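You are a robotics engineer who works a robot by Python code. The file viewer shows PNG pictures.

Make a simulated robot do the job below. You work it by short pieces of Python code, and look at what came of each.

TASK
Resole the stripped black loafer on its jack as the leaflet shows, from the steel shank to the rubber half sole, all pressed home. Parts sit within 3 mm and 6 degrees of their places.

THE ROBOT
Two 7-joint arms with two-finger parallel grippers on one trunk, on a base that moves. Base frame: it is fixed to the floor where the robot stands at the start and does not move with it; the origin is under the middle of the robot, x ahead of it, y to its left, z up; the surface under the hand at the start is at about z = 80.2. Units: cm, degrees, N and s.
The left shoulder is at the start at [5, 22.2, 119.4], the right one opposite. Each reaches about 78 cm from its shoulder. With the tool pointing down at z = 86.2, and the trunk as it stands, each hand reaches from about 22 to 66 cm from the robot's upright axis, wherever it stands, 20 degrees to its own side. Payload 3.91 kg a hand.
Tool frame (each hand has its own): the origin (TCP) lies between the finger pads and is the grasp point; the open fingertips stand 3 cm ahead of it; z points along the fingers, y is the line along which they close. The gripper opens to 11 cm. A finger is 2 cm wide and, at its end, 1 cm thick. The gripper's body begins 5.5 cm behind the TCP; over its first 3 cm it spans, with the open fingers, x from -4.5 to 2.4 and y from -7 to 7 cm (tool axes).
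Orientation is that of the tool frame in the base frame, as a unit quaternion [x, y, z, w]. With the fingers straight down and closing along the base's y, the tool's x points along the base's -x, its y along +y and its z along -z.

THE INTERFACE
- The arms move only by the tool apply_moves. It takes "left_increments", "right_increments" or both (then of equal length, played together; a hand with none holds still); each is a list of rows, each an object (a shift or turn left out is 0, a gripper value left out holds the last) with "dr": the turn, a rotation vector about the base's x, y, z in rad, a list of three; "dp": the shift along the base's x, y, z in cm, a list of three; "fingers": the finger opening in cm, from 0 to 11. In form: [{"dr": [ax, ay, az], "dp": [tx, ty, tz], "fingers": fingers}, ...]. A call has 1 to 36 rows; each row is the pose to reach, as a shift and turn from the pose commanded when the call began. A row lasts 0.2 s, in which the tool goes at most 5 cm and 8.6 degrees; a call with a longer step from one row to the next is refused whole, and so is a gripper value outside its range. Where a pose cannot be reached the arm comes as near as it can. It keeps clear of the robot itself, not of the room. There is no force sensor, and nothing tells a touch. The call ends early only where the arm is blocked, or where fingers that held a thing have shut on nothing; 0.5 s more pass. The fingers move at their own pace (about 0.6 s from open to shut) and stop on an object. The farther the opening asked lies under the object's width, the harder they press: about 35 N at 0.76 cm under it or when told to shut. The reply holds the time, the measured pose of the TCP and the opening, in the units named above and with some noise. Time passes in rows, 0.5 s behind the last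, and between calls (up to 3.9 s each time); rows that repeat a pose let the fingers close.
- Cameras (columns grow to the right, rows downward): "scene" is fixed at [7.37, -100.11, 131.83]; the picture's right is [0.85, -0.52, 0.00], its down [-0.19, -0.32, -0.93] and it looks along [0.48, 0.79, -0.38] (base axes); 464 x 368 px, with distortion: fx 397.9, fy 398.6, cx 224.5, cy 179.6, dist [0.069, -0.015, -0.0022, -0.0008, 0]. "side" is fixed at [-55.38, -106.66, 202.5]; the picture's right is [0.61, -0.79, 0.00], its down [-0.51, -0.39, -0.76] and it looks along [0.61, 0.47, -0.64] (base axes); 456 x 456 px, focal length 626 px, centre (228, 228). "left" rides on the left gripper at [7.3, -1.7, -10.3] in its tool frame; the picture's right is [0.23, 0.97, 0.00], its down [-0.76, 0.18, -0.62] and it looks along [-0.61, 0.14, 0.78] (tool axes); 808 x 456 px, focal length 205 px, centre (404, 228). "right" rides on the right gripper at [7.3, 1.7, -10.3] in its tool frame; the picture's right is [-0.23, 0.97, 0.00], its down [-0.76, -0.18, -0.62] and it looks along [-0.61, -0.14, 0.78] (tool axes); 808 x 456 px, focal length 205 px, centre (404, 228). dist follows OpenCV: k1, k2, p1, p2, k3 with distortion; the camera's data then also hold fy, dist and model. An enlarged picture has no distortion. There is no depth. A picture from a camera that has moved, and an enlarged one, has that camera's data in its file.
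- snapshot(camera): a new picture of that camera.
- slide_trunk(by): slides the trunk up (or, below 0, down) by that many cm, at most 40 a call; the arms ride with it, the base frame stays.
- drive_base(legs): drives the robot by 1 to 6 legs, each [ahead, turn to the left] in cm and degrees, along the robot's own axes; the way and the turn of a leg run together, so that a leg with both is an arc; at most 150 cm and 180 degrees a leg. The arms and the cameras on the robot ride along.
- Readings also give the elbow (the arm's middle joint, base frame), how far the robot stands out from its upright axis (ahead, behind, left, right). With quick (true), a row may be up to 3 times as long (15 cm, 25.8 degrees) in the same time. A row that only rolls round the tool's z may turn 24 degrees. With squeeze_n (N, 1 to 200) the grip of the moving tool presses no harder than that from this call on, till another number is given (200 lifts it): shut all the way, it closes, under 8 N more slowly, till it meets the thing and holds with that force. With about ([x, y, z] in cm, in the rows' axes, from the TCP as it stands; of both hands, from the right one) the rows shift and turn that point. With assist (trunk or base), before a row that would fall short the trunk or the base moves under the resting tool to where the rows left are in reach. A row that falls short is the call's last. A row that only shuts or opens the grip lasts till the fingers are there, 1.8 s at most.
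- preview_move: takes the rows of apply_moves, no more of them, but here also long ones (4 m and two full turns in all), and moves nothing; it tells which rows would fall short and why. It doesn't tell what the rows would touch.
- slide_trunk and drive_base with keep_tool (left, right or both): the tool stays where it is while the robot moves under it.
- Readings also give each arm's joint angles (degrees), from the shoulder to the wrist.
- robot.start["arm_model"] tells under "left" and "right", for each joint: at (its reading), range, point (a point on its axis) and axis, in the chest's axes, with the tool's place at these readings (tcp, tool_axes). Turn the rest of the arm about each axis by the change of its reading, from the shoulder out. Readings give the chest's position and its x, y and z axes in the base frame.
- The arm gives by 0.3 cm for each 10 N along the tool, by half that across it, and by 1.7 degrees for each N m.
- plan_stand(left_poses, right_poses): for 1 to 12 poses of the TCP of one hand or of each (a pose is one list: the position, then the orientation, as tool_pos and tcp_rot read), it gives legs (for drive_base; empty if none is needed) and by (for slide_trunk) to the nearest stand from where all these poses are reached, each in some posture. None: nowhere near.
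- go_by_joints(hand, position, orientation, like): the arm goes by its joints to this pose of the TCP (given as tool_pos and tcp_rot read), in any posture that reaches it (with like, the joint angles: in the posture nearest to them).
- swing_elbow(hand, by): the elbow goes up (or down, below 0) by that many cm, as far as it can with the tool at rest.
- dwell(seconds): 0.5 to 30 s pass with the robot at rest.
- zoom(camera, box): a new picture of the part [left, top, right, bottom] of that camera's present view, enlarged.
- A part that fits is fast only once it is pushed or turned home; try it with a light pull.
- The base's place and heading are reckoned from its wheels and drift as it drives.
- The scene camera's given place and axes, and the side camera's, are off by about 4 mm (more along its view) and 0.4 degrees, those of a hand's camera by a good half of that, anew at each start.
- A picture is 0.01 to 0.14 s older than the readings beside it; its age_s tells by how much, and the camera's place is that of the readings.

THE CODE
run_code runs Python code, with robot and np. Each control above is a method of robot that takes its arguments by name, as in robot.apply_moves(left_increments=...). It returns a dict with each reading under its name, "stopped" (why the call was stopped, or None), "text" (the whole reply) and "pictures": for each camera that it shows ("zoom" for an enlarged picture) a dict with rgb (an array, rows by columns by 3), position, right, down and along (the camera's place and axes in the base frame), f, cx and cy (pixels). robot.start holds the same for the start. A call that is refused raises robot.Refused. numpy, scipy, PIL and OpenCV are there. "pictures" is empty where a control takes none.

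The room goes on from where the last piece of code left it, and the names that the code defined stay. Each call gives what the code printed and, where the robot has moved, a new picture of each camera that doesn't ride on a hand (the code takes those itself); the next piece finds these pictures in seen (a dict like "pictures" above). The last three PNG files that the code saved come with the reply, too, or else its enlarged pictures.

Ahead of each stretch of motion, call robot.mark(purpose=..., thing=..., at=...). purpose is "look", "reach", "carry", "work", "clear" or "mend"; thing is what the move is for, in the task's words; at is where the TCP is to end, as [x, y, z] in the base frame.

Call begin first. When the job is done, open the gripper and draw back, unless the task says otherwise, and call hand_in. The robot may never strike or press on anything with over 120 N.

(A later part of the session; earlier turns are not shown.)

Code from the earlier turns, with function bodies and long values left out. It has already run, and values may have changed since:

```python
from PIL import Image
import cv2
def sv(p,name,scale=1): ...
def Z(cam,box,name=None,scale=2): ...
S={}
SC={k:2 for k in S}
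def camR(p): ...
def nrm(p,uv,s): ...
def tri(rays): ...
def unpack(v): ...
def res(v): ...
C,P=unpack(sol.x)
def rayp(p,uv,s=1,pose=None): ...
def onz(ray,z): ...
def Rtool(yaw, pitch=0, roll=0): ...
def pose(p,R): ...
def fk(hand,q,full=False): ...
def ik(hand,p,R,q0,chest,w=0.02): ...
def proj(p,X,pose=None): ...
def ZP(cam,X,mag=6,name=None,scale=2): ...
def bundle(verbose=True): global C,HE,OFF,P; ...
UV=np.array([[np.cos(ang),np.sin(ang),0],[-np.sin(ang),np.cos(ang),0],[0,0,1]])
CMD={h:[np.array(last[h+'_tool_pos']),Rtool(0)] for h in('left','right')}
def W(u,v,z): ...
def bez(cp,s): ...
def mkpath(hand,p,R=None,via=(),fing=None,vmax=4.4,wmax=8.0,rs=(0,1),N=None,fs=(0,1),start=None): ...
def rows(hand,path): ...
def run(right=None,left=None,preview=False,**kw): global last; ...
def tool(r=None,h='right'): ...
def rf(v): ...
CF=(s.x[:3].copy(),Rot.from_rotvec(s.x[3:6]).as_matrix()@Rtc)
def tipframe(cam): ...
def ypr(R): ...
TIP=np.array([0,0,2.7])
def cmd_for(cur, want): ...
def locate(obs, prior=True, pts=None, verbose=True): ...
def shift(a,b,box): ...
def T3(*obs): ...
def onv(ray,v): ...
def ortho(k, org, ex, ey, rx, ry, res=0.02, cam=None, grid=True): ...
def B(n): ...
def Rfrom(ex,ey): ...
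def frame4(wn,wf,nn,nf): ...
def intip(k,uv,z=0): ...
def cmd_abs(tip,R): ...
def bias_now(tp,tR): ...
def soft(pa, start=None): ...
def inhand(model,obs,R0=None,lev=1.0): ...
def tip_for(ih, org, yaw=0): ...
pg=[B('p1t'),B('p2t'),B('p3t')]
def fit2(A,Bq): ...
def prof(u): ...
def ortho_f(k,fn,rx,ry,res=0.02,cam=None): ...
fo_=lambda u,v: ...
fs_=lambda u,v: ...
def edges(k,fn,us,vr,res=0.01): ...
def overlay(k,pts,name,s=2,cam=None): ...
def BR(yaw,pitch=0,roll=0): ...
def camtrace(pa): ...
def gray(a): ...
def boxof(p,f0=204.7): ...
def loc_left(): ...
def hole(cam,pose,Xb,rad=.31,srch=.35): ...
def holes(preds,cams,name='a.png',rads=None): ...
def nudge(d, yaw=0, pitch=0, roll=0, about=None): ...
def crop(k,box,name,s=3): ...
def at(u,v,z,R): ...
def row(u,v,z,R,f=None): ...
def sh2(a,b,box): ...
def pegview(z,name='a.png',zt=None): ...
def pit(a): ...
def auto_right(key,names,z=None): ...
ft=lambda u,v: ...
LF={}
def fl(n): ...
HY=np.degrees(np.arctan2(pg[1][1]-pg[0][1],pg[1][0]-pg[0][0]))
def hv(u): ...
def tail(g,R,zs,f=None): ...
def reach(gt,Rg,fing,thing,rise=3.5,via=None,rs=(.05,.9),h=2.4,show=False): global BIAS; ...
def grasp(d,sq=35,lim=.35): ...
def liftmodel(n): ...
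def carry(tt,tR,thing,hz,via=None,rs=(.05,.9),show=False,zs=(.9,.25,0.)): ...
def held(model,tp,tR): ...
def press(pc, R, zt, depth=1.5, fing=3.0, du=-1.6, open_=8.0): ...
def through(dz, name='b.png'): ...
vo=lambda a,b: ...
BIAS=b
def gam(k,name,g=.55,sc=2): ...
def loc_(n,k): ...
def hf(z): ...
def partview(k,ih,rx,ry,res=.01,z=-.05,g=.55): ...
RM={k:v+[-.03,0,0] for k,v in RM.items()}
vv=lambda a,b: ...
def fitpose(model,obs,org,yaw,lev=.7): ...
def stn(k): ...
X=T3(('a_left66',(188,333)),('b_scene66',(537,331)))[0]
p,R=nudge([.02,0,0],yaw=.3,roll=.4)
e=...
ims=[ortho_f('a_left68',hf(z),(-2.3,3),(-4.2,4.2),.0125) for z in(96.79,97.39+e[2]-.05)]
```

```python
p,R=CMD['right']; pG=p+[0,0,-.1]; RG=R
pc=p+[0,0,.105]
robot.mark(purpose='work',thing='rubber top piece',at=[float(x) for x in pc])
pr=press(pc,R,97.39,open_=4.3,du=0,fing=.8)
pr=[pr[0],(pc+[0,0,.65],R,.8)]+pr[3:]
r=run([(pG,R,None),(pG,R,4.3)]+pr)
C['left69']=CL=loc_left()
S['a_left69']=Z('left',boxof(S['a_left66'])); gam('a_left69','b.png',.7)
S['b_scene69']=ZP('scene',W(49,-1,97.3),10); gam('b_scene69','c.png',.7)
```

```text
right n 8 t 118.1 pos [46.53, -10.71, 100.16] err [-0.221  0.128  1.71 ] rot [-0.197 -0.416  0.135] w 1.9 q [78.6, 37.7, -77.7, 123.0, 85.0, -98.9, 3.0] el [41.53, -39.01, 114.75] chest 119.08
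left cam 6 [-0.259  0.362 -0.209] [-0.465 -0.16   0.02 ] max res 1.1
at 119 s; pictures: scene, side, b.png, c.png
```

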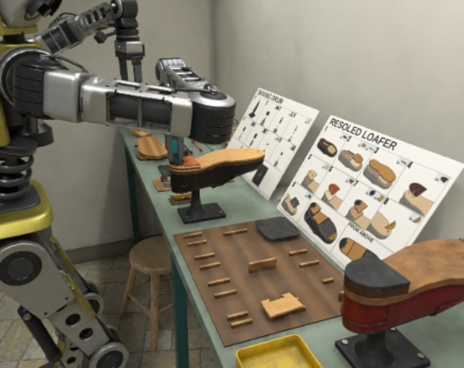

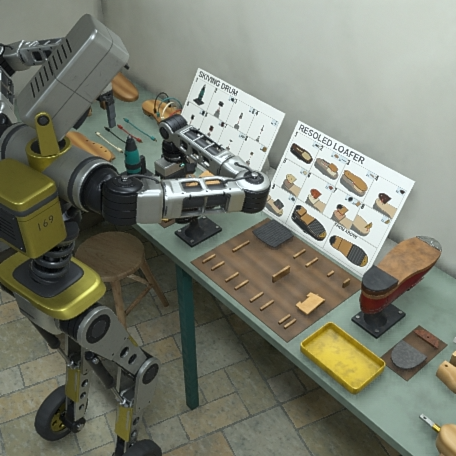

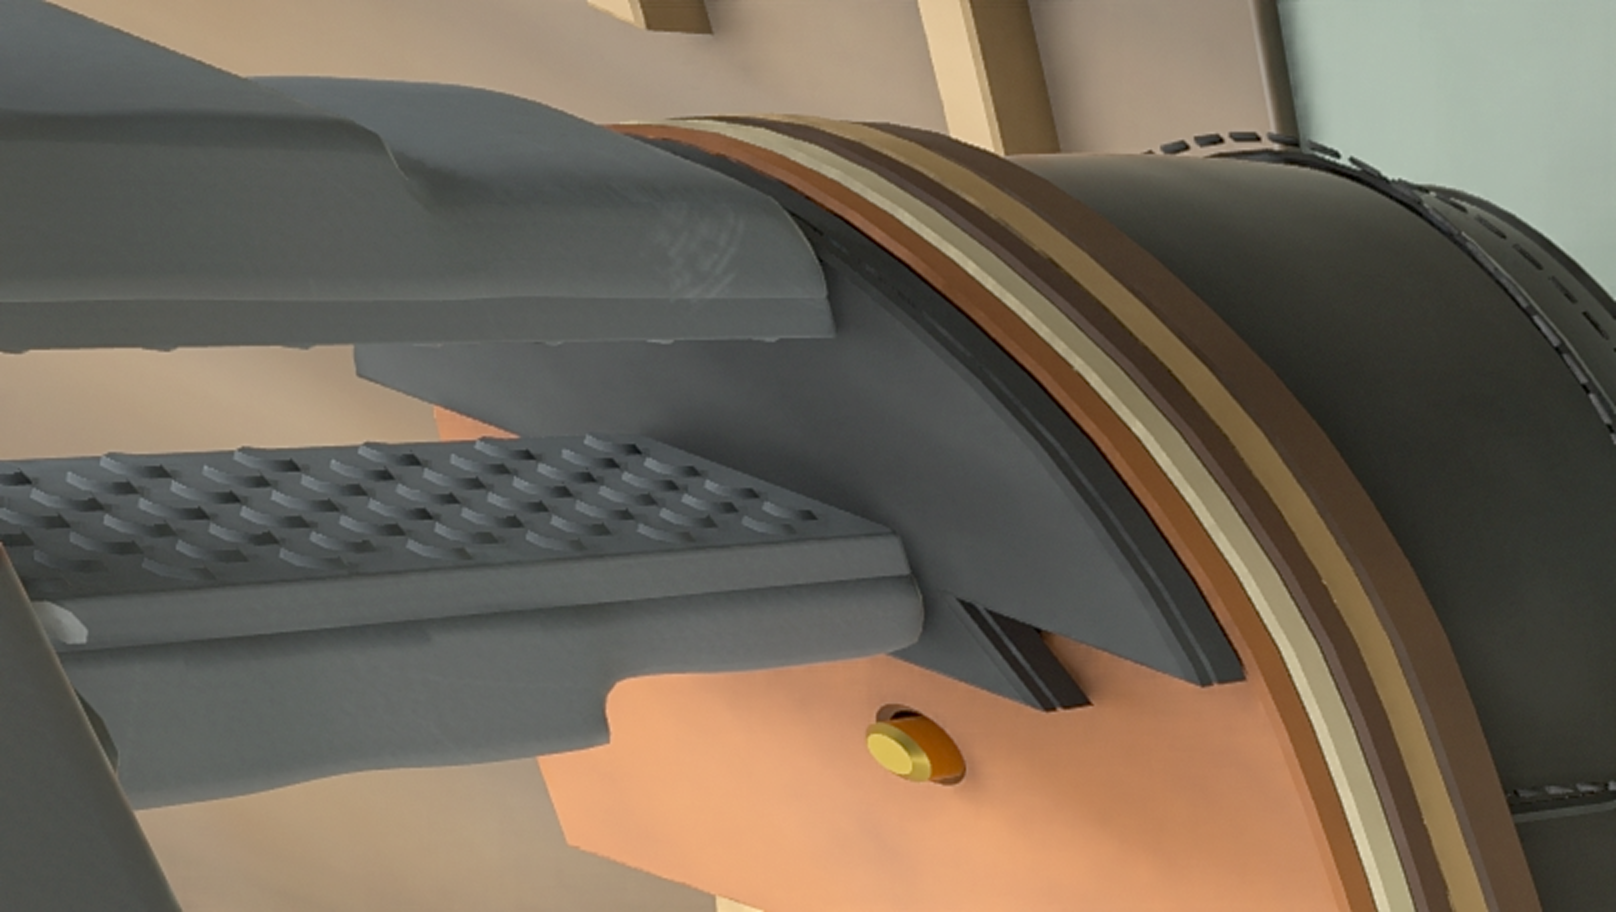

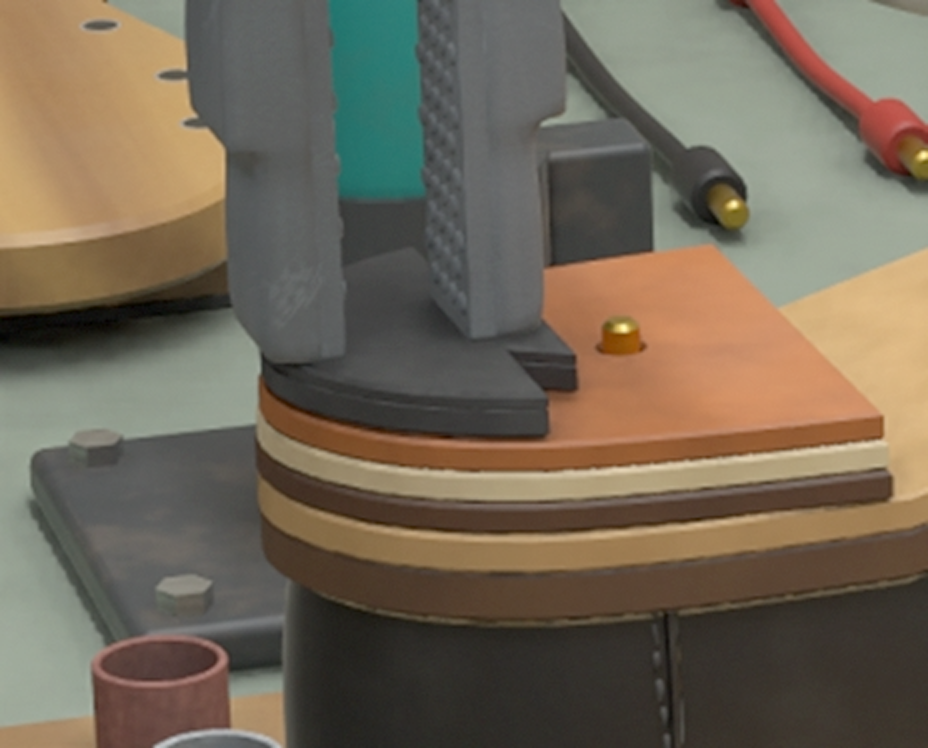

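```python
robot.mark(purpose='work',thing='rubber top piece',at=[float(x) for x in pG])
pq=pG+W(.04,0,.03)
r=run([(pc+[0,0,-.2],RG,None),(pc+[0,0,.35],RG,None),(pc+[0,0,.4],RG,4.4),(pc+[0,0,.3],RG,4.4),(pq,RG,4.4),(pq,RG,0.0)],squeeze_n=2)
S['b_scene70']=ZP('scene',W(49,-1,97.3),10)
r=run([(pq+[0,0,.25],RG,None)])
S['b_scene71']=ZP('scene',W(49,-1,97.3),10)
def side2(ks,name,g=.7,sc=2):
    im=np.hstack([(255*(S[k]['rgb']/255.)**g).astype(np.uint8) for k in ks]); Image.fromarray(cv2.resize(im,None,fx=sc,fy=sc,interpolation=cv2.INTER_CUBIC)).save(name)
side2(['b_scene70','b_scene71'],'a.png')
```

```text
right n 6 t 122.1 pos [46.85, -10.79, 99.95] err [0.06  0.056 0.175] rot [ 0.113 -0.602 -0.189] w 3.65 q [78.1, 37.9, -78.5, 123.1, 83.8, -98.1, 3.1] el [41.96, -38.88, 114.87] chest 119.57
right n 1 t 122.5 pos [46.87, -10.8, 99.97] err [ 0.08   0.046 -0.055] rot [ 0.139 -0.279 -0.1  ] w 3.69 q [78.2, 38.0, -78.4, 123.1, 84.2, -98.2, 3.0] el [41.42, -38.99, 114.81] chest 119.57
at 123 s; pictures: scene, side, a.png
```

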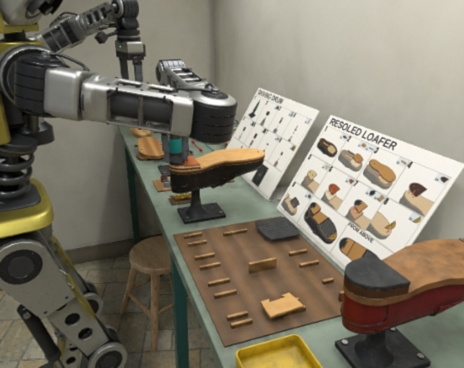

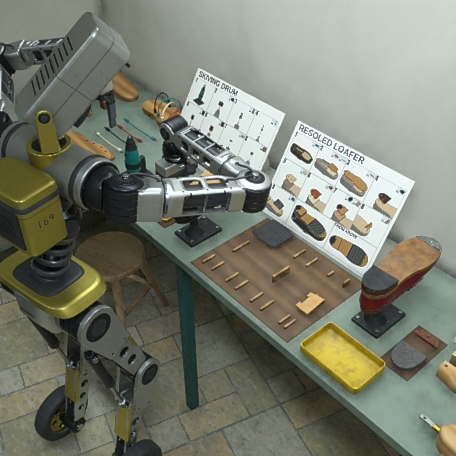

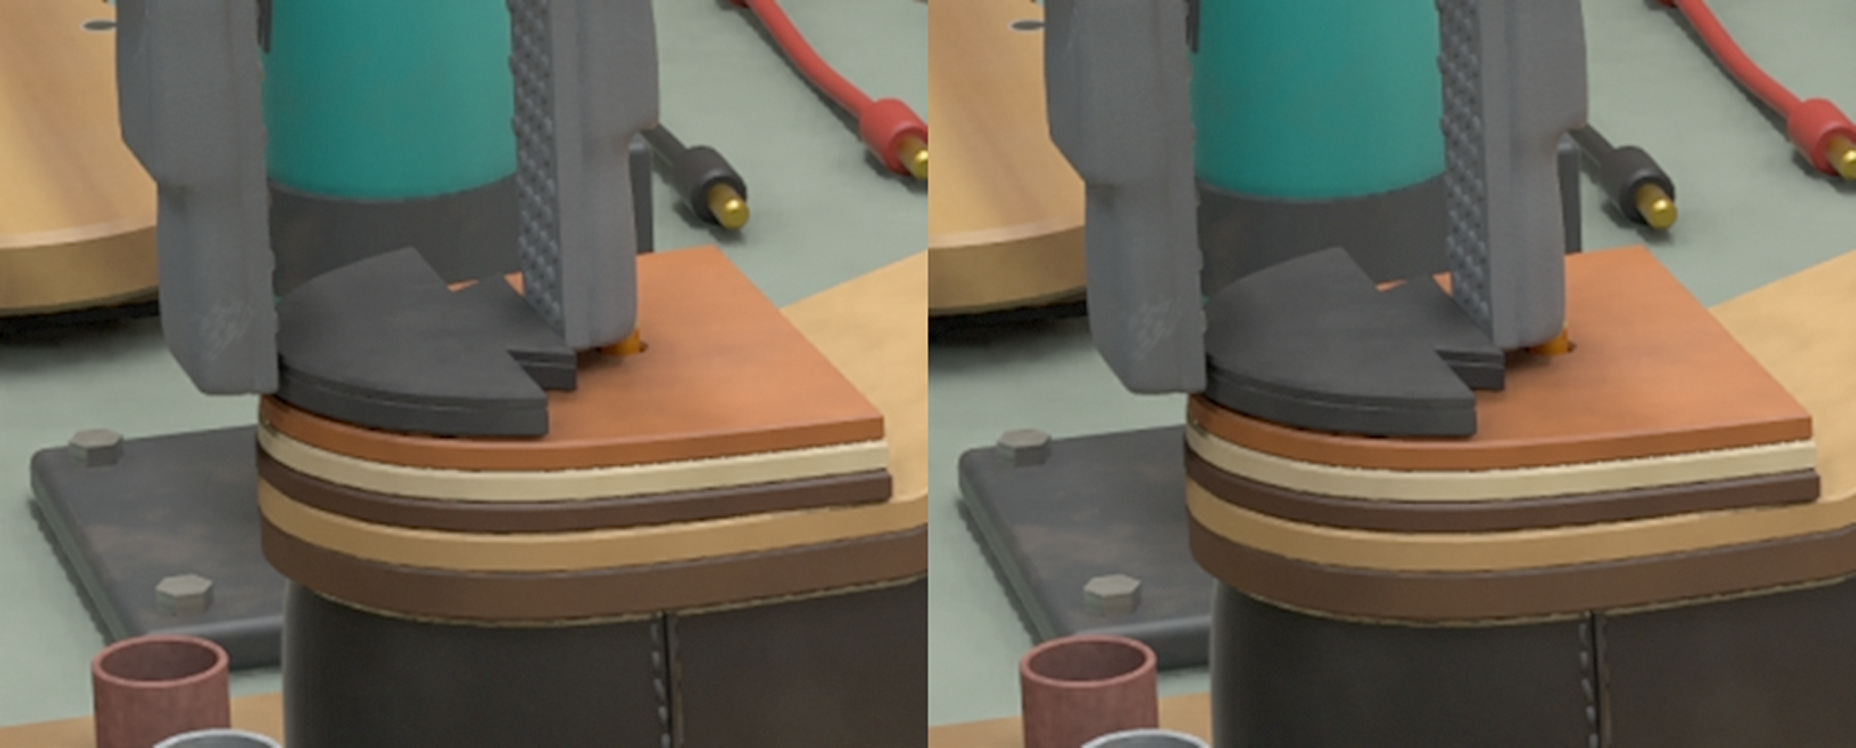

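```python
r=run([(pq+[0,0,.38],RG,None),(pq+[0,0,.48],RG,None)])
S['b_scene72']=ZP('scene',W(49,-1,97.3),10)
side2(['b_scene70','b_scene72'],'a.png')
```

```text
right n 2 t 123.2 pos [46.85, -10.81, 100.12] err [ 0.06   0.036 -0.135] rot [ 0.004  0.057 -0.187] w 3.69 q [78.4, 37.9, -78.1, 123.0, 84.7, -98.5, 3.0] el [41.65, -39.18, 115.0] chest 119.58
at 123 s; pictures: scene, side, a.png
```

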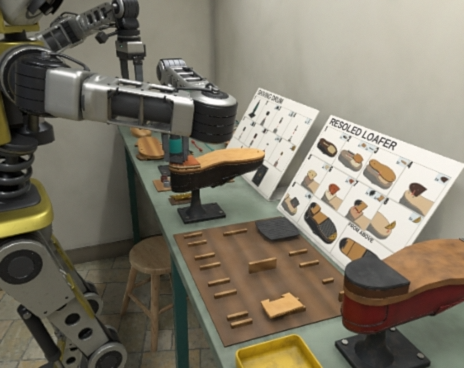

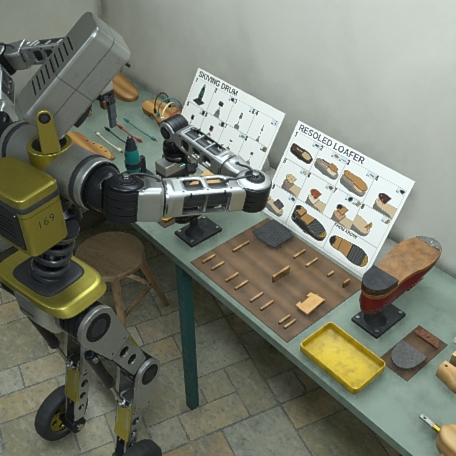

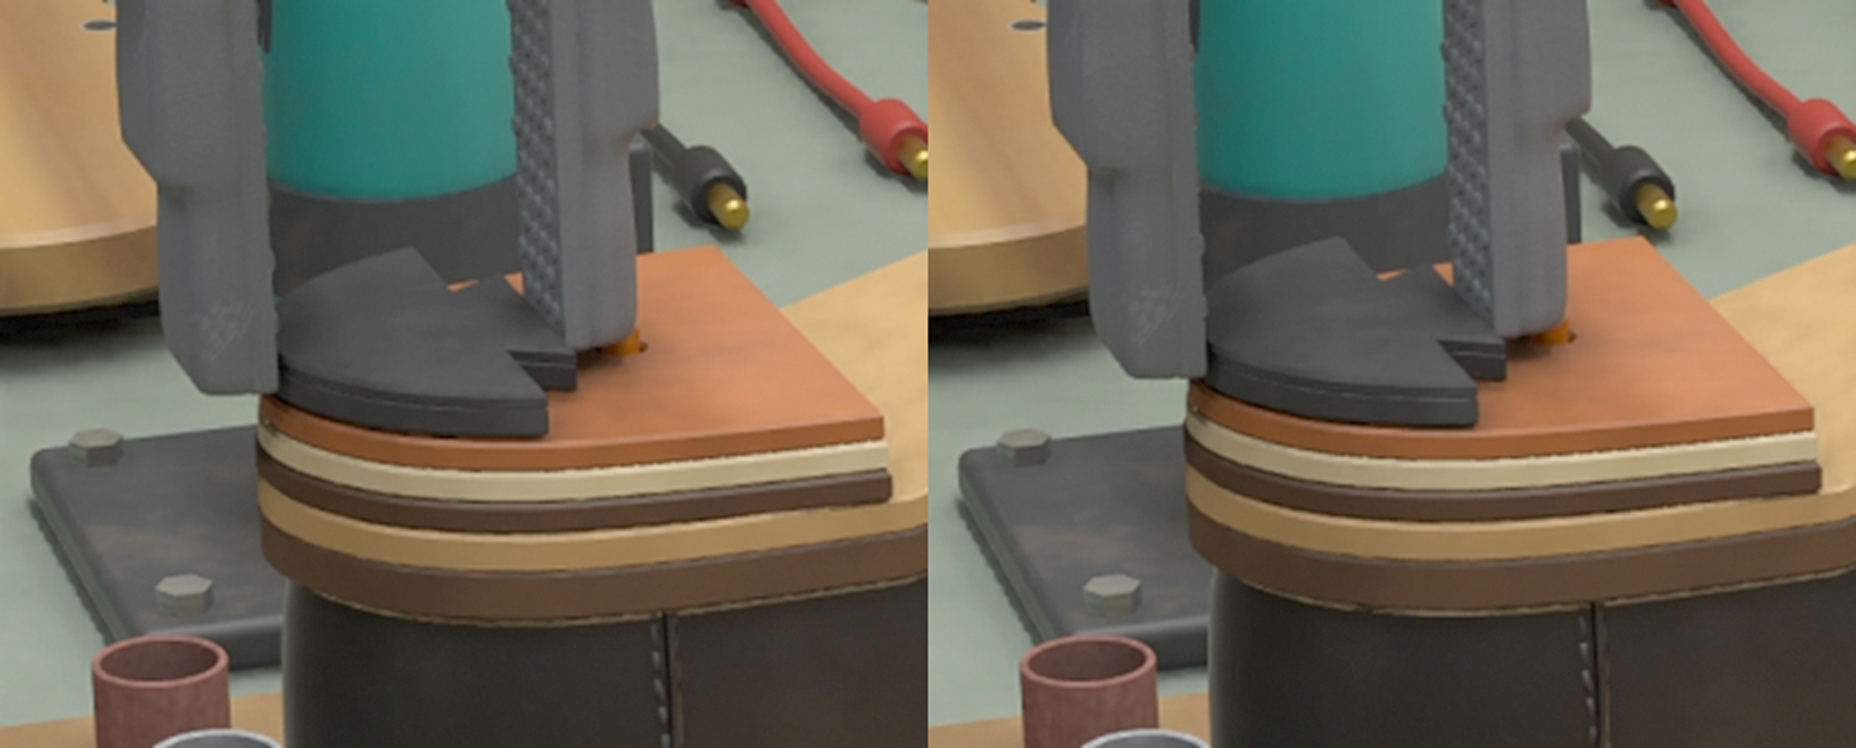

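```python
robot.mark(purpose='clear',thing='rubber top piece',at=[float(x) for x in pq+[0,0,.1]])
r=run([(pq+[0,0,.25],RG,None),(pq+[0,0,.12],RG,None),(pq+[0,0,.12],RG,4.5)],squeeze_n=25)
S['b_scene73']=ZP('scene',W(49,-1,97.3),10)
side2(['b_scene70','b_scene73'],'a.png')
gc=fl('lt')(np.array([51.25]),np.array([-.925]))[0]; gt=W(gc[0],gc[1],81.83); Rg=BR(LF['lt']['th']); print(gc)
BM=W(-.14,.07,0)
vv=lambda a,b:[a+W(0,-3,3),a+W(4,-22,4),b+W(0,1,9)]
reach(gt,Rg,8.2,'leather top piece',rise=1.5,via=vv,rs=(0,.93),show=True)
b=BIAS;BIAS=BM;g,R=cmd_abs(gt,Rg);BIAS=b
p0,R0_=CMD['right']; up=(p0+[0,0,1.5],R0_); hov=g+[0,0,2.4]
pa=[(up[0],R0_,None)]+mkpath('right',hov,R,via=vv(up[0],hov),fing=8.2,rs=(0,.93),start=up)+tail(g,R,(1.2,.35,0.))
run(pa,preview=True)
```

```text
right n 3 t 124.1 pos [46.81, -10.85, 100.0] err [ 0.02  -0.004  0.105] rot [-0.036 -0.427 -0.262] w 4.51 q [78.1, 37.9, -78.4, 123.1, 84.0, -98.3, 3.1] el [41.45, -39.2, 114.84] chest 119.59
[ 57.19  -44.079  82.037]
[[ 48.   -1.4  98.7  46.6 -11.7 112.8]
 [ 48.   -1.6  98.9  46.1 -11.8 113. ]
 [ 48.1  -2.   99.2  45.2 -12.1 113.3]
 [ 48.2  -3.   99.6  44.  -12.6 113.7]
 [ 48.4  -4.2  99.9  42.9 -13.1 114.1]
 [ 48.6  -5.7 100.2  42.  -13.8 114.4]
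 [ 48.9  -7.5 100.4  41.3 -14.5 114.6]
 [ 49.3  -9.4 100.5  40.8 -15.3 114.6]
 [ 49.8 -11.4 100.5  40.5 -16.2 114.6]
 [ 50.2 -13.7 100.4  40.4 -17.1 114.5]
 [ 50.7 -16.  100.1  40.5 -18.  114.3]
 [ 51.3 -18.4  99.8  40.9 -19.  113.9]
 [ 51.8 -20.9  99.3  41.5 -20.1 113.5]
 [ 52.4 -23.4  98.7  42.3 -21.1 112.9]
 [ 53.  -25.9  98.   43.3 -22.3 112.2]
 [ 53.6 -28.3  97.2  44.4 -23.4 111.4]
 [ 54.1 -30.7  96.2  45.8 -24.6 110.4]
 [ 54.7 -33.   95.2  47.3 -25.8 109.4]
 [ 55.2 -35.2  94.1  48.9 -27.  108.3]
 [ 55.7 -37.2  92.9  50.5 -28.2 107.1]
 [ 56.2 -39.   91.6  52.3 -29.4 105.8]
 [ 56.5 -40.6  90.2  54.  -30.6 104.4]
 [ 56.9 -42.   88.8  55.8 -31.7 103. ]
 [ 57.1 -43.   87.3  57.4 -32.7 101.5]
 [ 57.3 -43.8  85.6  58.2 -33.5  99.8]
 [ 57.3 -44.1  84.2  58.2 -33.8  98.4]
 [ 57.3 -44.1  83.   58.2 -33.8  97.2]
 [ 57.3 -44.1  82.2  58.2 -33.8  96.4]
 [ 57.3 -44.1  81.8  58.2 -33.8  96. ]]
every row is in reach
at 124 s; pictures: scene, side, a.png
```

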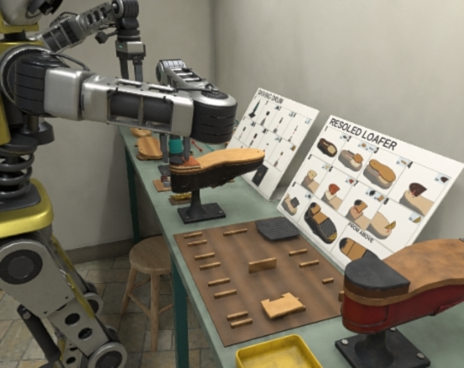

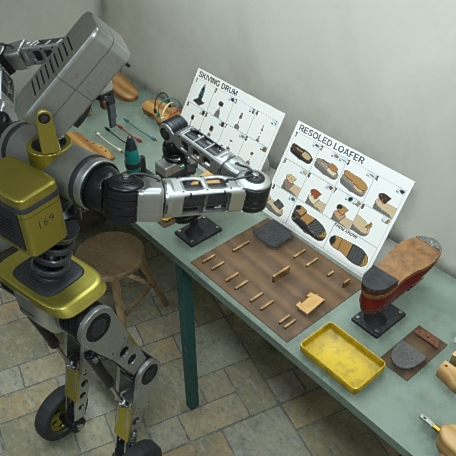

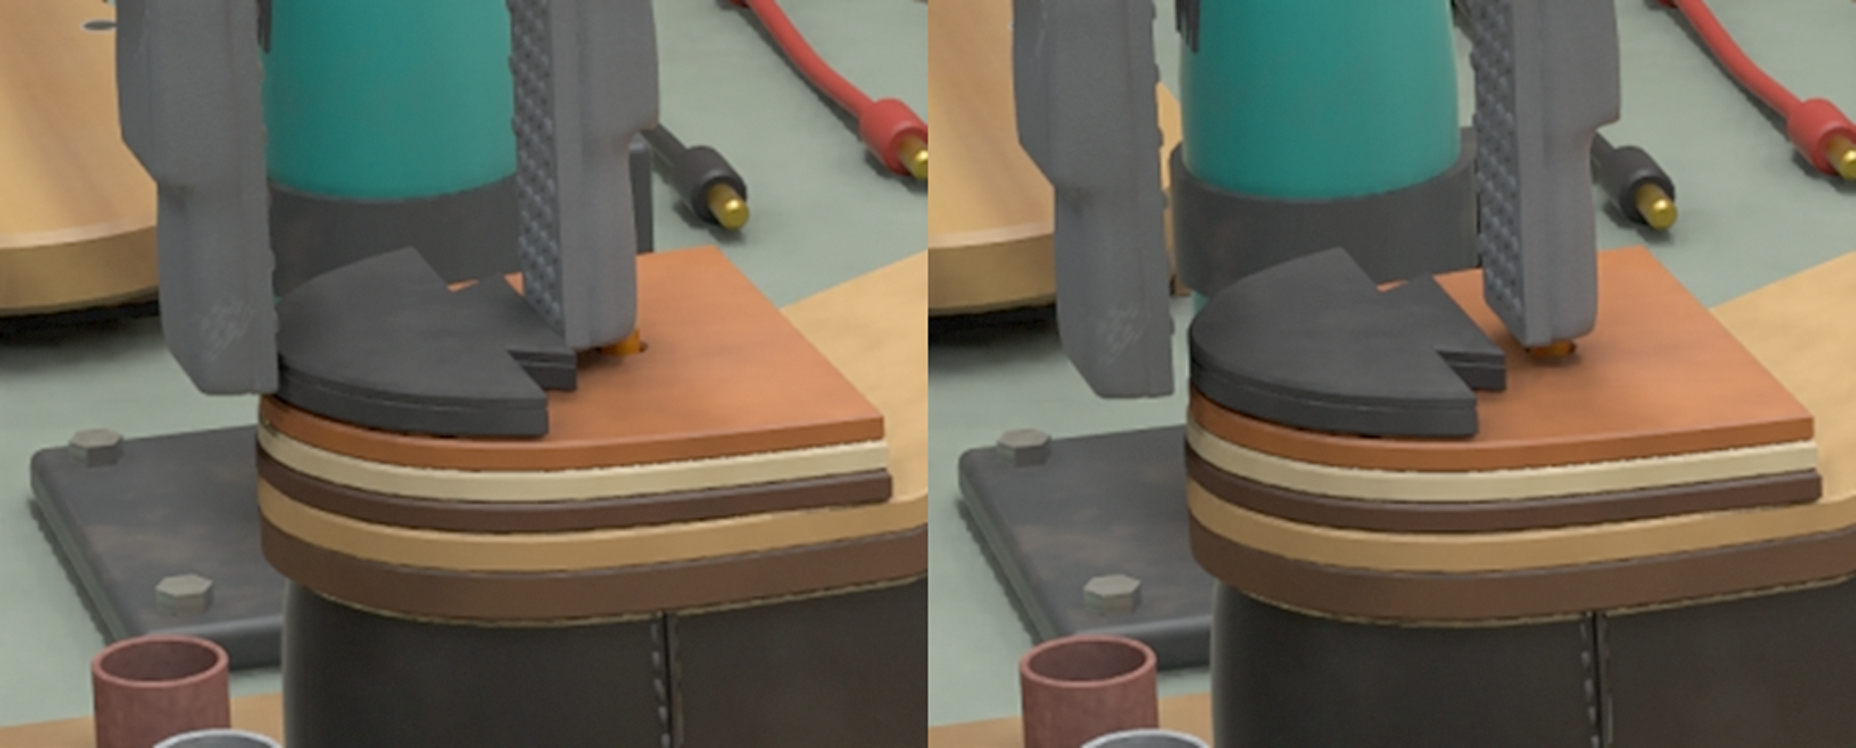

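```python
r=reach(gt,Rg,8.2,'leather top piece',rise=1.5,via=vv,rs=(0,.93))
LBX=[305,140,495,247]
S['b_right74']=Z('right',LBX); gam('b_right74','a.png',.8)
S['a_scene74']=ZP('scene',W(57.2,-44.1,82),6,'b.png',2)
C['left74']=CL=loc_left()
S['a_left74']=ZP('left',W(49.5,-1,97.1),5.5); gam('a_left74','c.png',.7)
S['b_scene74']=ZP('scene',W(49,-1,97.3),10); S['b_side74']=ZP('side',W(49.7,-1,96.8),10)
```

```text
right n 29 t 130.2 pos [47.54, -54.58, 84.49] err [ 0.067  0.03  -0.04 ] rot [ 0.171  0.153 -0.259] w 8.19 q [52.3, 83.1, -78.8, 81.1, 89.8, -63.6, 93.9] el [21.82, -51.67, 116.27] chest 119.58
left cam 6 [ 0.036  0.361 -0.296] [-0.537  0.017  0.022] max res 1.7
at 130 s; pictures: scene, side, a.png, b.png, c.png
```

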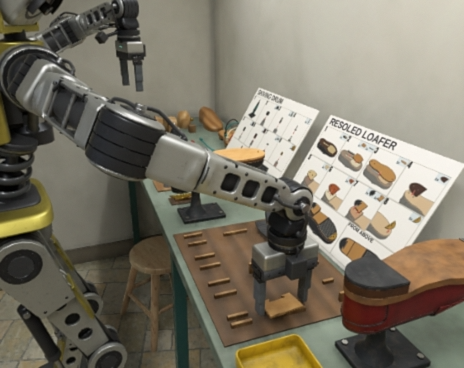

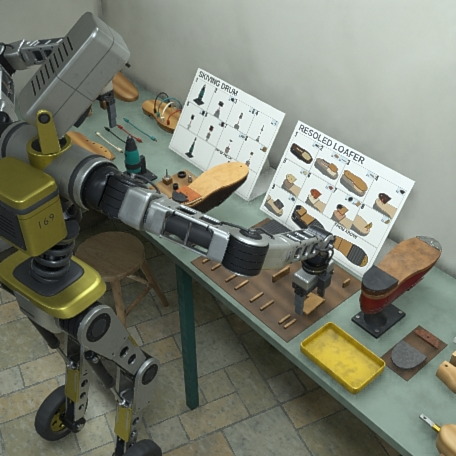

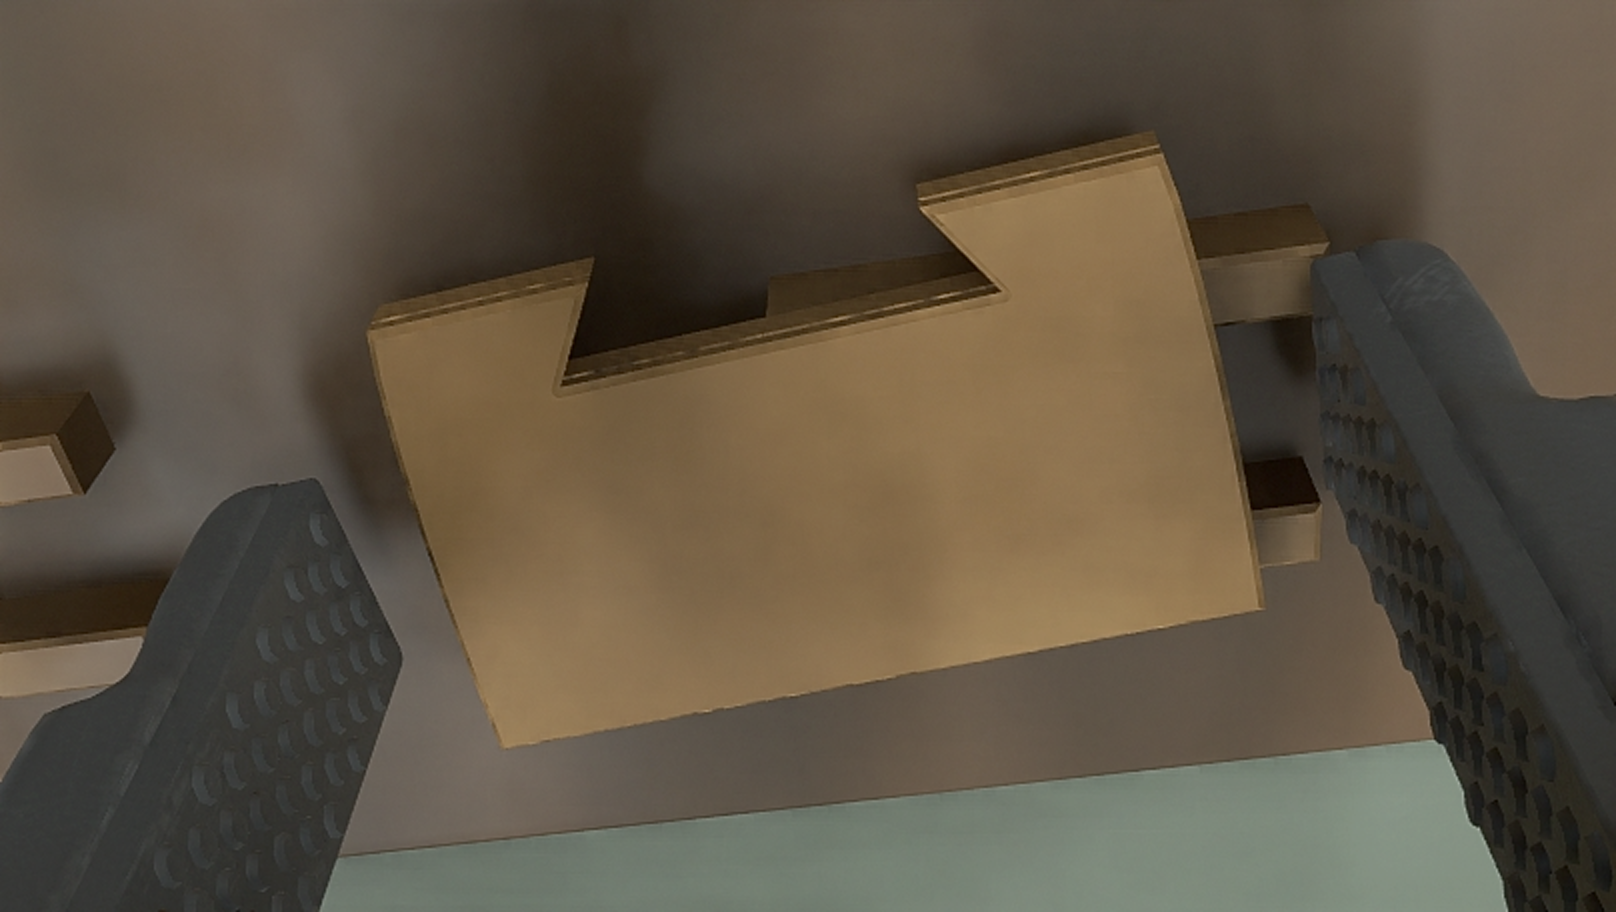

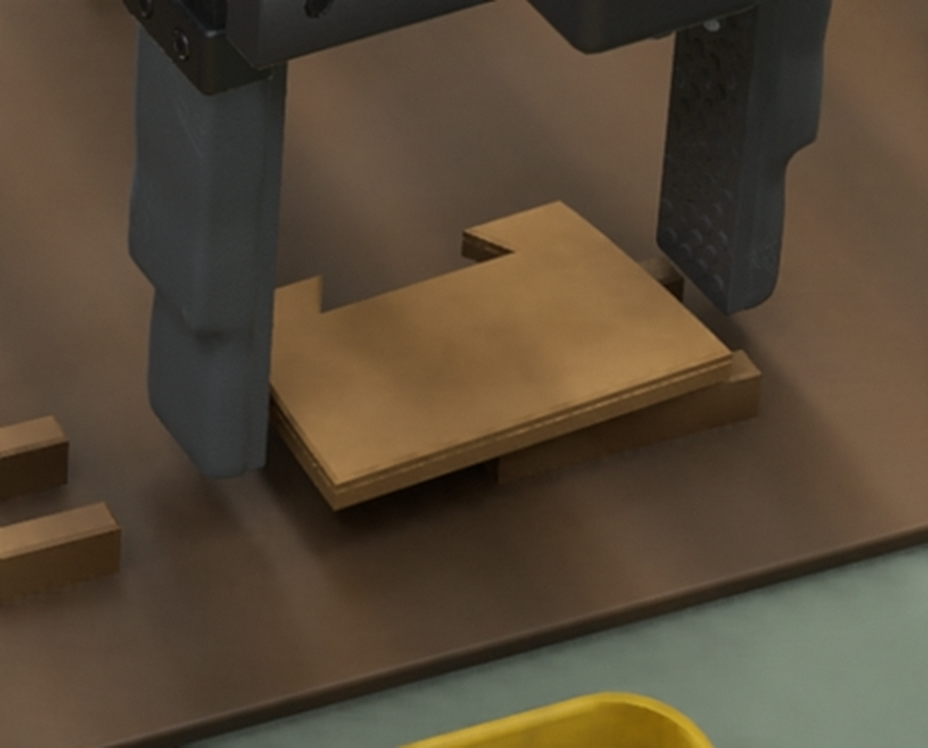

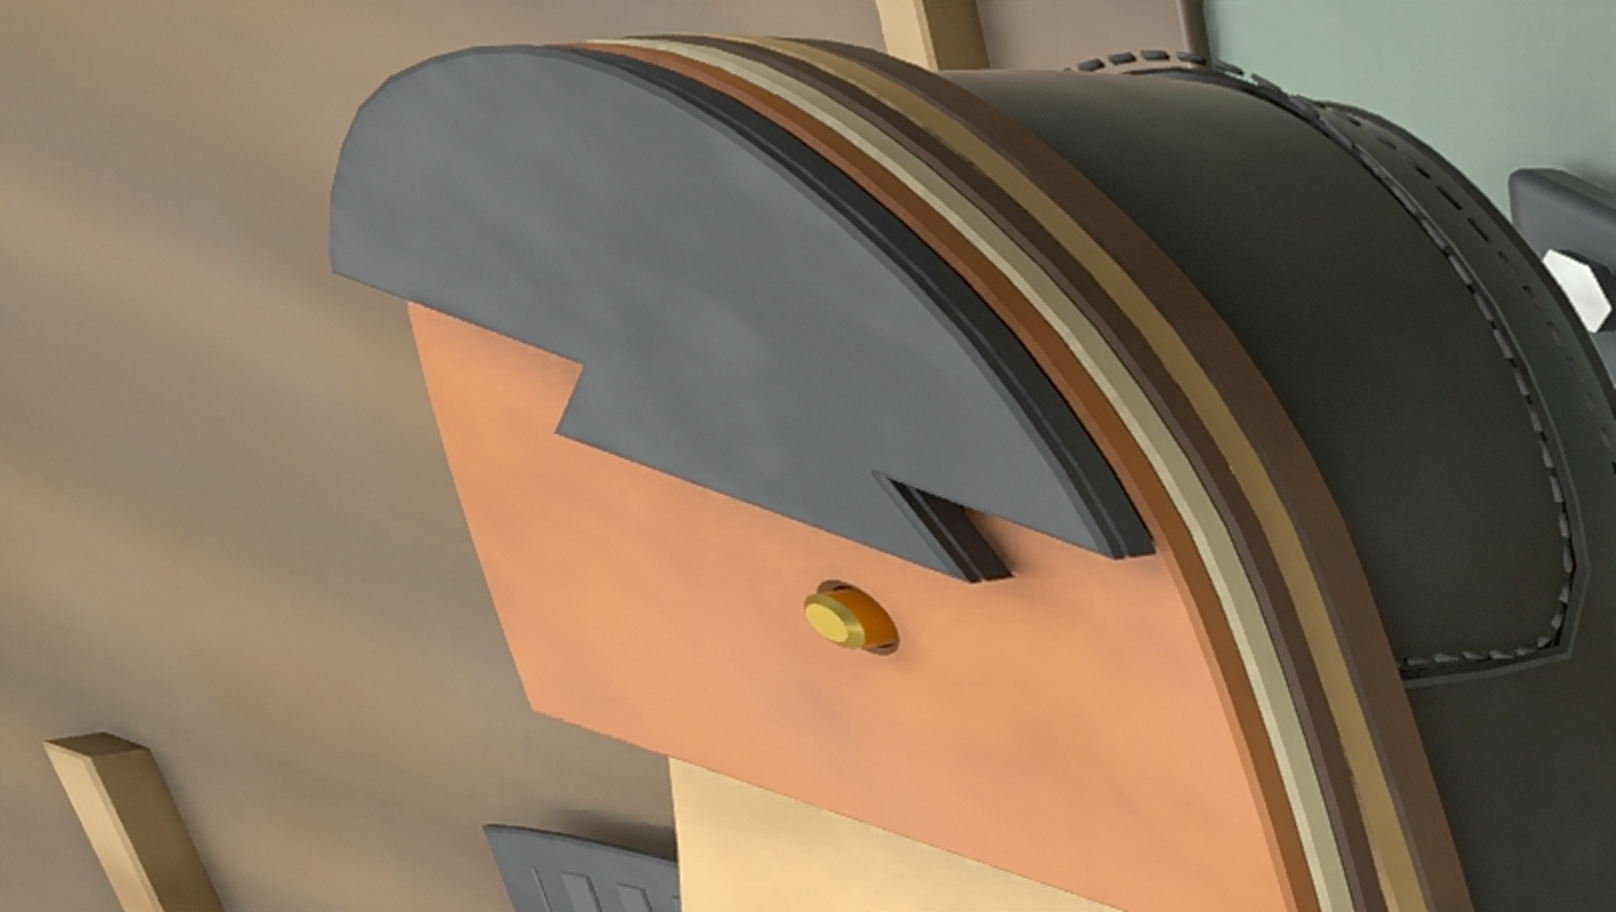

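```python
TM=dict(kn=[1.25,-3.133],kf=[1.25,3.133],no=[1.25,-1.32],fo=[1.25,1.32],ni=[2.05,-1.785],fi=[2.05,1.785],bn=[5.445,-3.53],bf=[5.445,3.53]); TM={k:np.r_[v,-.05] for k,v in TM.items()}
ob={'b_right74':dict(kn=(369,331),no=(586,283),ni=(561,386),fi=(1002,292),fo=(919,206),kf=(1162,153),bf=(1264,608),bn=(501,748))}
ih=inhand(TM,ob,lev=.4)
Image.fromarray(partview('b_right74',ih,(.3,6.3),(-4.6,4.6),g=.8)).save('a.png')
def inpart(k,uv,z=-.05):
    o,d=rayp(S[k],uv,SC.get(k,2),CF); o=ih[1].inv().apply(o-ih[0]); d=ih[1].inv().apply(d); return o+d*(z-o[2])/d[2]
for n,uv in ob['b_right74'].items(): print(n,inpart('b_right74',uv),TM[n])
eR=fitpose(RM,{'a_left74':dict(n=(332,271),ni=(583,366),no=(555,432),fi=(888,476),fo=(968,582),f=(1113,558)),'b_scene73':dict(n=(548,400),no=(577,355),ni=(509,352))},np.array([pg[0][0],pg[0][1],97.39]),HY,lev=.2)
print('peg2',UV@onz(rayp(S['a_left74'],(826,623),2,C['left74']),97.16),pg[1])
```

```text
tip in part [ 3.467  0.011 -0.35 ] rot [ 0.259 -0.44  -0.166] res {'kn': 1.7, 'no': 0.6, 'ni': 0.6, 'fi': 0.8, 'fo': 1.3, 'kf': 0.5, 'bf': 0.7, 'bn': 0.5}
kn [ 1.254 -3.111 -0.05 ] [ 1.25  -3.133 -0.05 ]
no [ 1.258 -1.321 -0.05 ] [ 1.25 -1.32 -0.05]
ni [ 2.043 -1.79  -0.05 ] [ 2.05  -1.785 -0.05 ]
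fi [ 2.051  1.796 -0.05 ] [ 2.05   1.785 -0.05 ]
fo [ 1.239  1.306 -0.05 ] [ 1.25  1.32 -0.05]
kf [ 1.25   3.126 -0.05 ] [ 1.25   3.133 -0.05 ]
bf [ 5.454  3.537 -0.05 ] [ 5.445  3.53  -0.05 ]
bn [ 5.443 -3.537 -0.05 ] [ 5.445 -3.53  -0.05 ]
off uvz [ 0.043 -0.013 -0.002] roll/nose-down/yaw [-0.829 -0.036  0.389] res [('n', 0.8), ('ni', 4.1), ('no', 1.6), ('fi', 0.2), ('fo', 0.5), ('f', 1.0), ('n', 2.2), ('no', 0.5), ('ni', 1.4)]
peg2 [50.838 -1.013 97.16 ] [50.811 -1.057 97.157]
at 130 s; pictures: a.png
```

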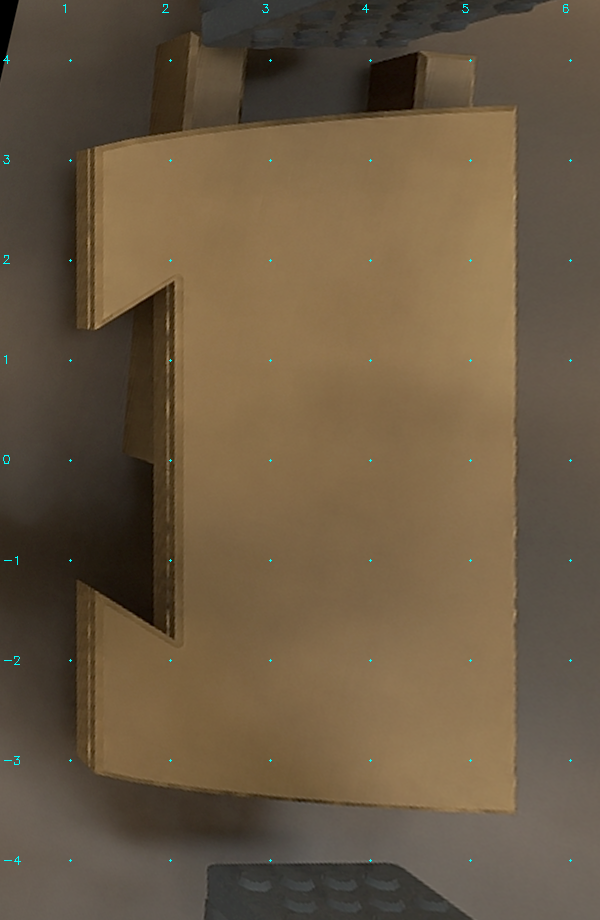

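```python
p,R=CMD['right']
r=run([(p,R,0.0)],squeeze_n=30)
S['b_right75']=Z('right',LBX); gam('b_right75','a.png',.8)
```

```text
right n 1 t 131.1 pos [47.54, -54.59, 84.48] err [ 0.067  0.02  -0.05 ] rot [ 0.171  0.153 -0.259] w 6.84 q [52.3, 83.1, -78.8, 81.1, 89.8, -63.6, 93.9] el [21.82, -51.67, 116.27] chest 119.58
at 131 s; pictures: scene, side, a.png
```

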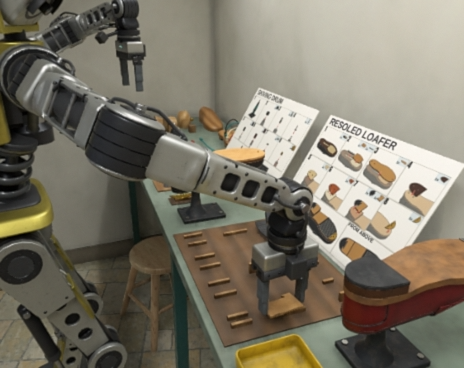

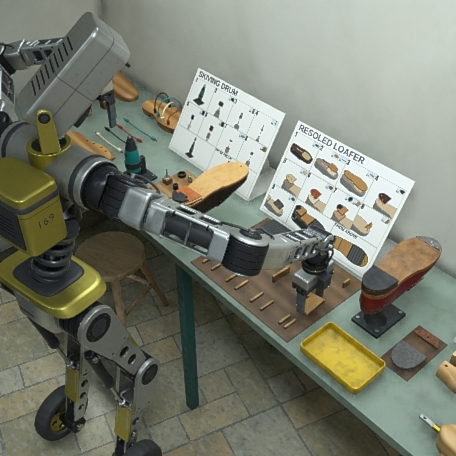

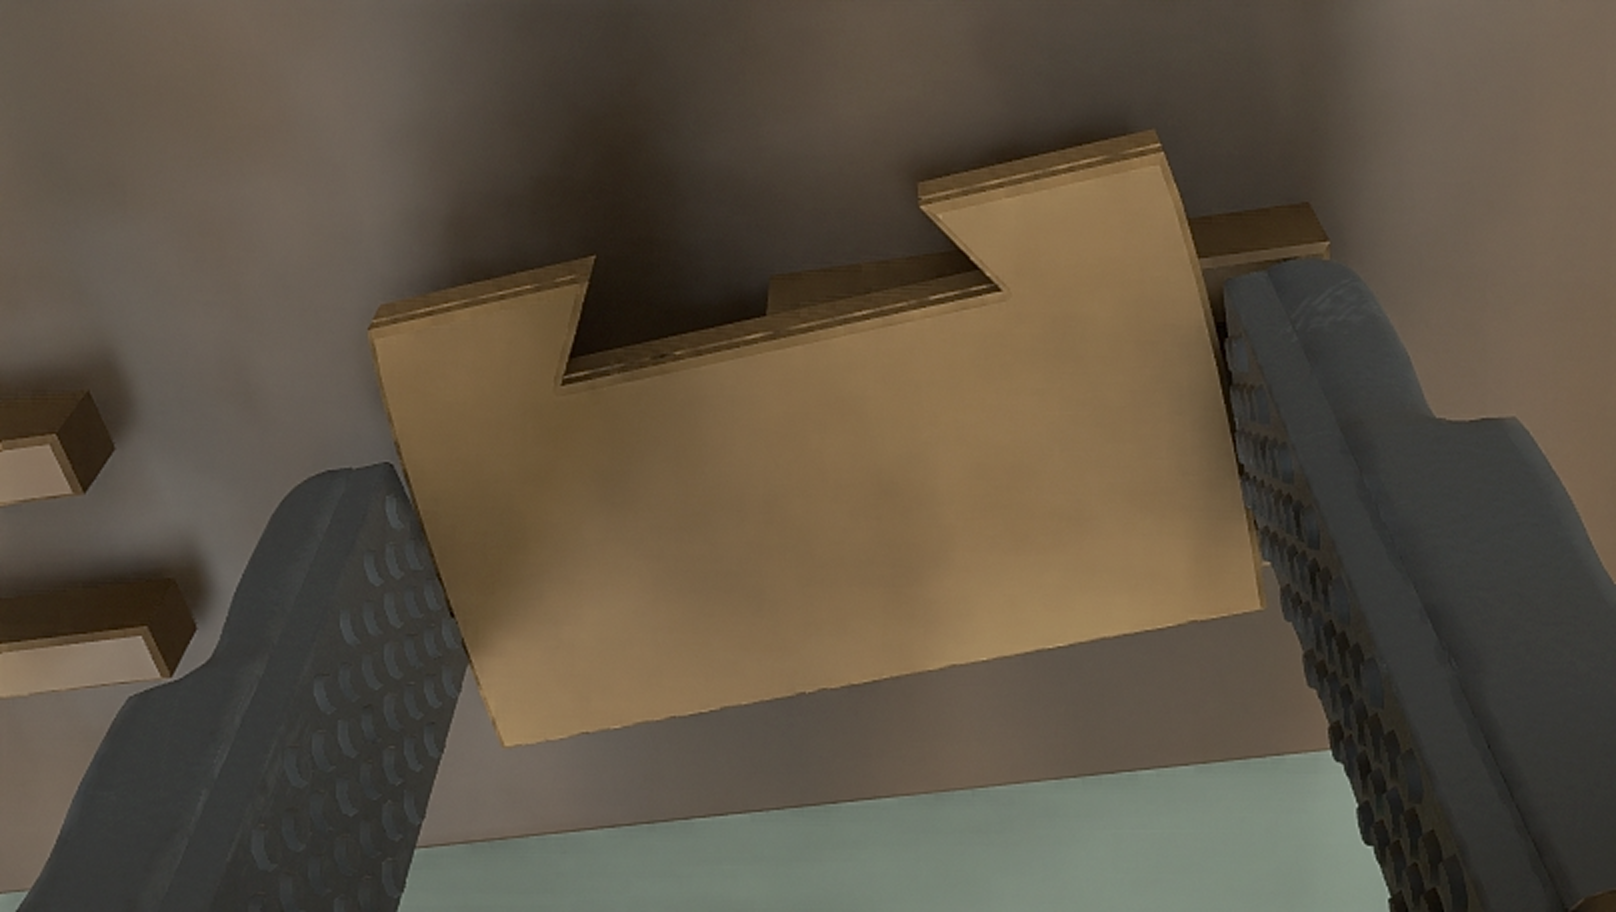

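```python
ob={'b_right75':dict(kn=(369,330),no=(586,281),ni=(561,385),fi=(1003,291),fo=(920,205),kf=(1163,152),bf=(1265,607),bn=(502,747))}
ih=inhand(TM,ob,lev=.3)
OL=np.array([pg[0][0]+.04,pg[0][1]-.01,97.39]); YL=HY+.4
tt,tRr=tip_for(ih,OL,YL+.3); print(UV@tt,ypr(tRr))
vv=lambda a,b:[a+W(0,1,9),b+W(3,-22,1.5),b+W(0,-3,3)]
g,R=cmd_abs(tt,tRr); hov=g+[0,0,2.7]; p0,R0_=CMD['right']; up=(p0+[0,0,1.2],R0_)
pa=[(up[0],R0_,None)]+mkpath('right',hov,R,via=vv(up[0],hov),rs=(.05,.9),start=up)+tail(g+[0,0,.9],R,(.9,.25,0.))
camtrace(pa[8:])
tx=robot.preview_move(right_increments=rows('right',pa))['text']; print(tx)
if tx.startswith('every row'):
    r=carry(tt,tRr,'leather top piece',.9,via=vv)
    CL=loc_left(); C['left76']=CL
    S['a_left76']=ZP('left',W(50.3,-1,97.8),6); gam('a_left76','b.png',.7)
    S['b_right76']=Z('right',[295,125,505,243]); gam('b_right76','a.png',.65)
    S['b_scene76']=ZP('scene',W(49,-1,97.3),10); gam('b_scene76','c.png',.7)
```

```text
tip in part [ 3.481  0.002 -0.358] rot [ 0.271 -0.272 -0.164] res {'kn': 1.7, 'no': 0.0, 'ni': 0.8, 'fi': 0.9, 'fo': 1.2, 'kf': 0.7, 'bf': 0.8, 'bn': 0.1}
[51.236 -1.011 97.032] [-8.893 -0.272 -0.27 ]
[[ 54.2 -22.8  98.3  47.3 -15.2 112.5]
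 [ 53.6 -18.8  99.4  45.8 -12.1 113.6]
 [ 53.  -14.8 100.2  44.5  -9.  114.4]
 [ 52.5 -10.8 100.8  43.2  -6.3 115. ]
 [ 52.   -7.3 101.   42.2  -4.  115.2]
 [ 51.6  -4.4 100.8  41.5  -2.4 115.1]
 [ 51.4  -2.5 100.4  41.2  -1.1 114.7]
 [ 51.3  -1.3  99.8  41.1   0.1 114. ]
 [ 51.3  -1.3  98.9  41.1   0.1 113.1]
 [ 51.3  -1.3  98.2  41.1   0.1 112.4]
 [ 51.3  -1.3  98.   41.1   0.1 112.2]]
every row is in reach
right n 19 t 135.2 pos [50.05, -11.37, 100.53] err [-0.024 -0.    -0.122] rot [ 0.138  0.042 -0.126] w 6.84 q [80.5, 37.1, -79.3, 115.6, 85.6, -98.1, 86.2] el [41.8, -38.72, 115.68] chest 119.6
left cam 6 [ 0.033  0.36  -0.317] [-0.557  0.03   0.042] max res 2.2
at 135 s; pictures: scene, side, b.png, a.png, c.png
```

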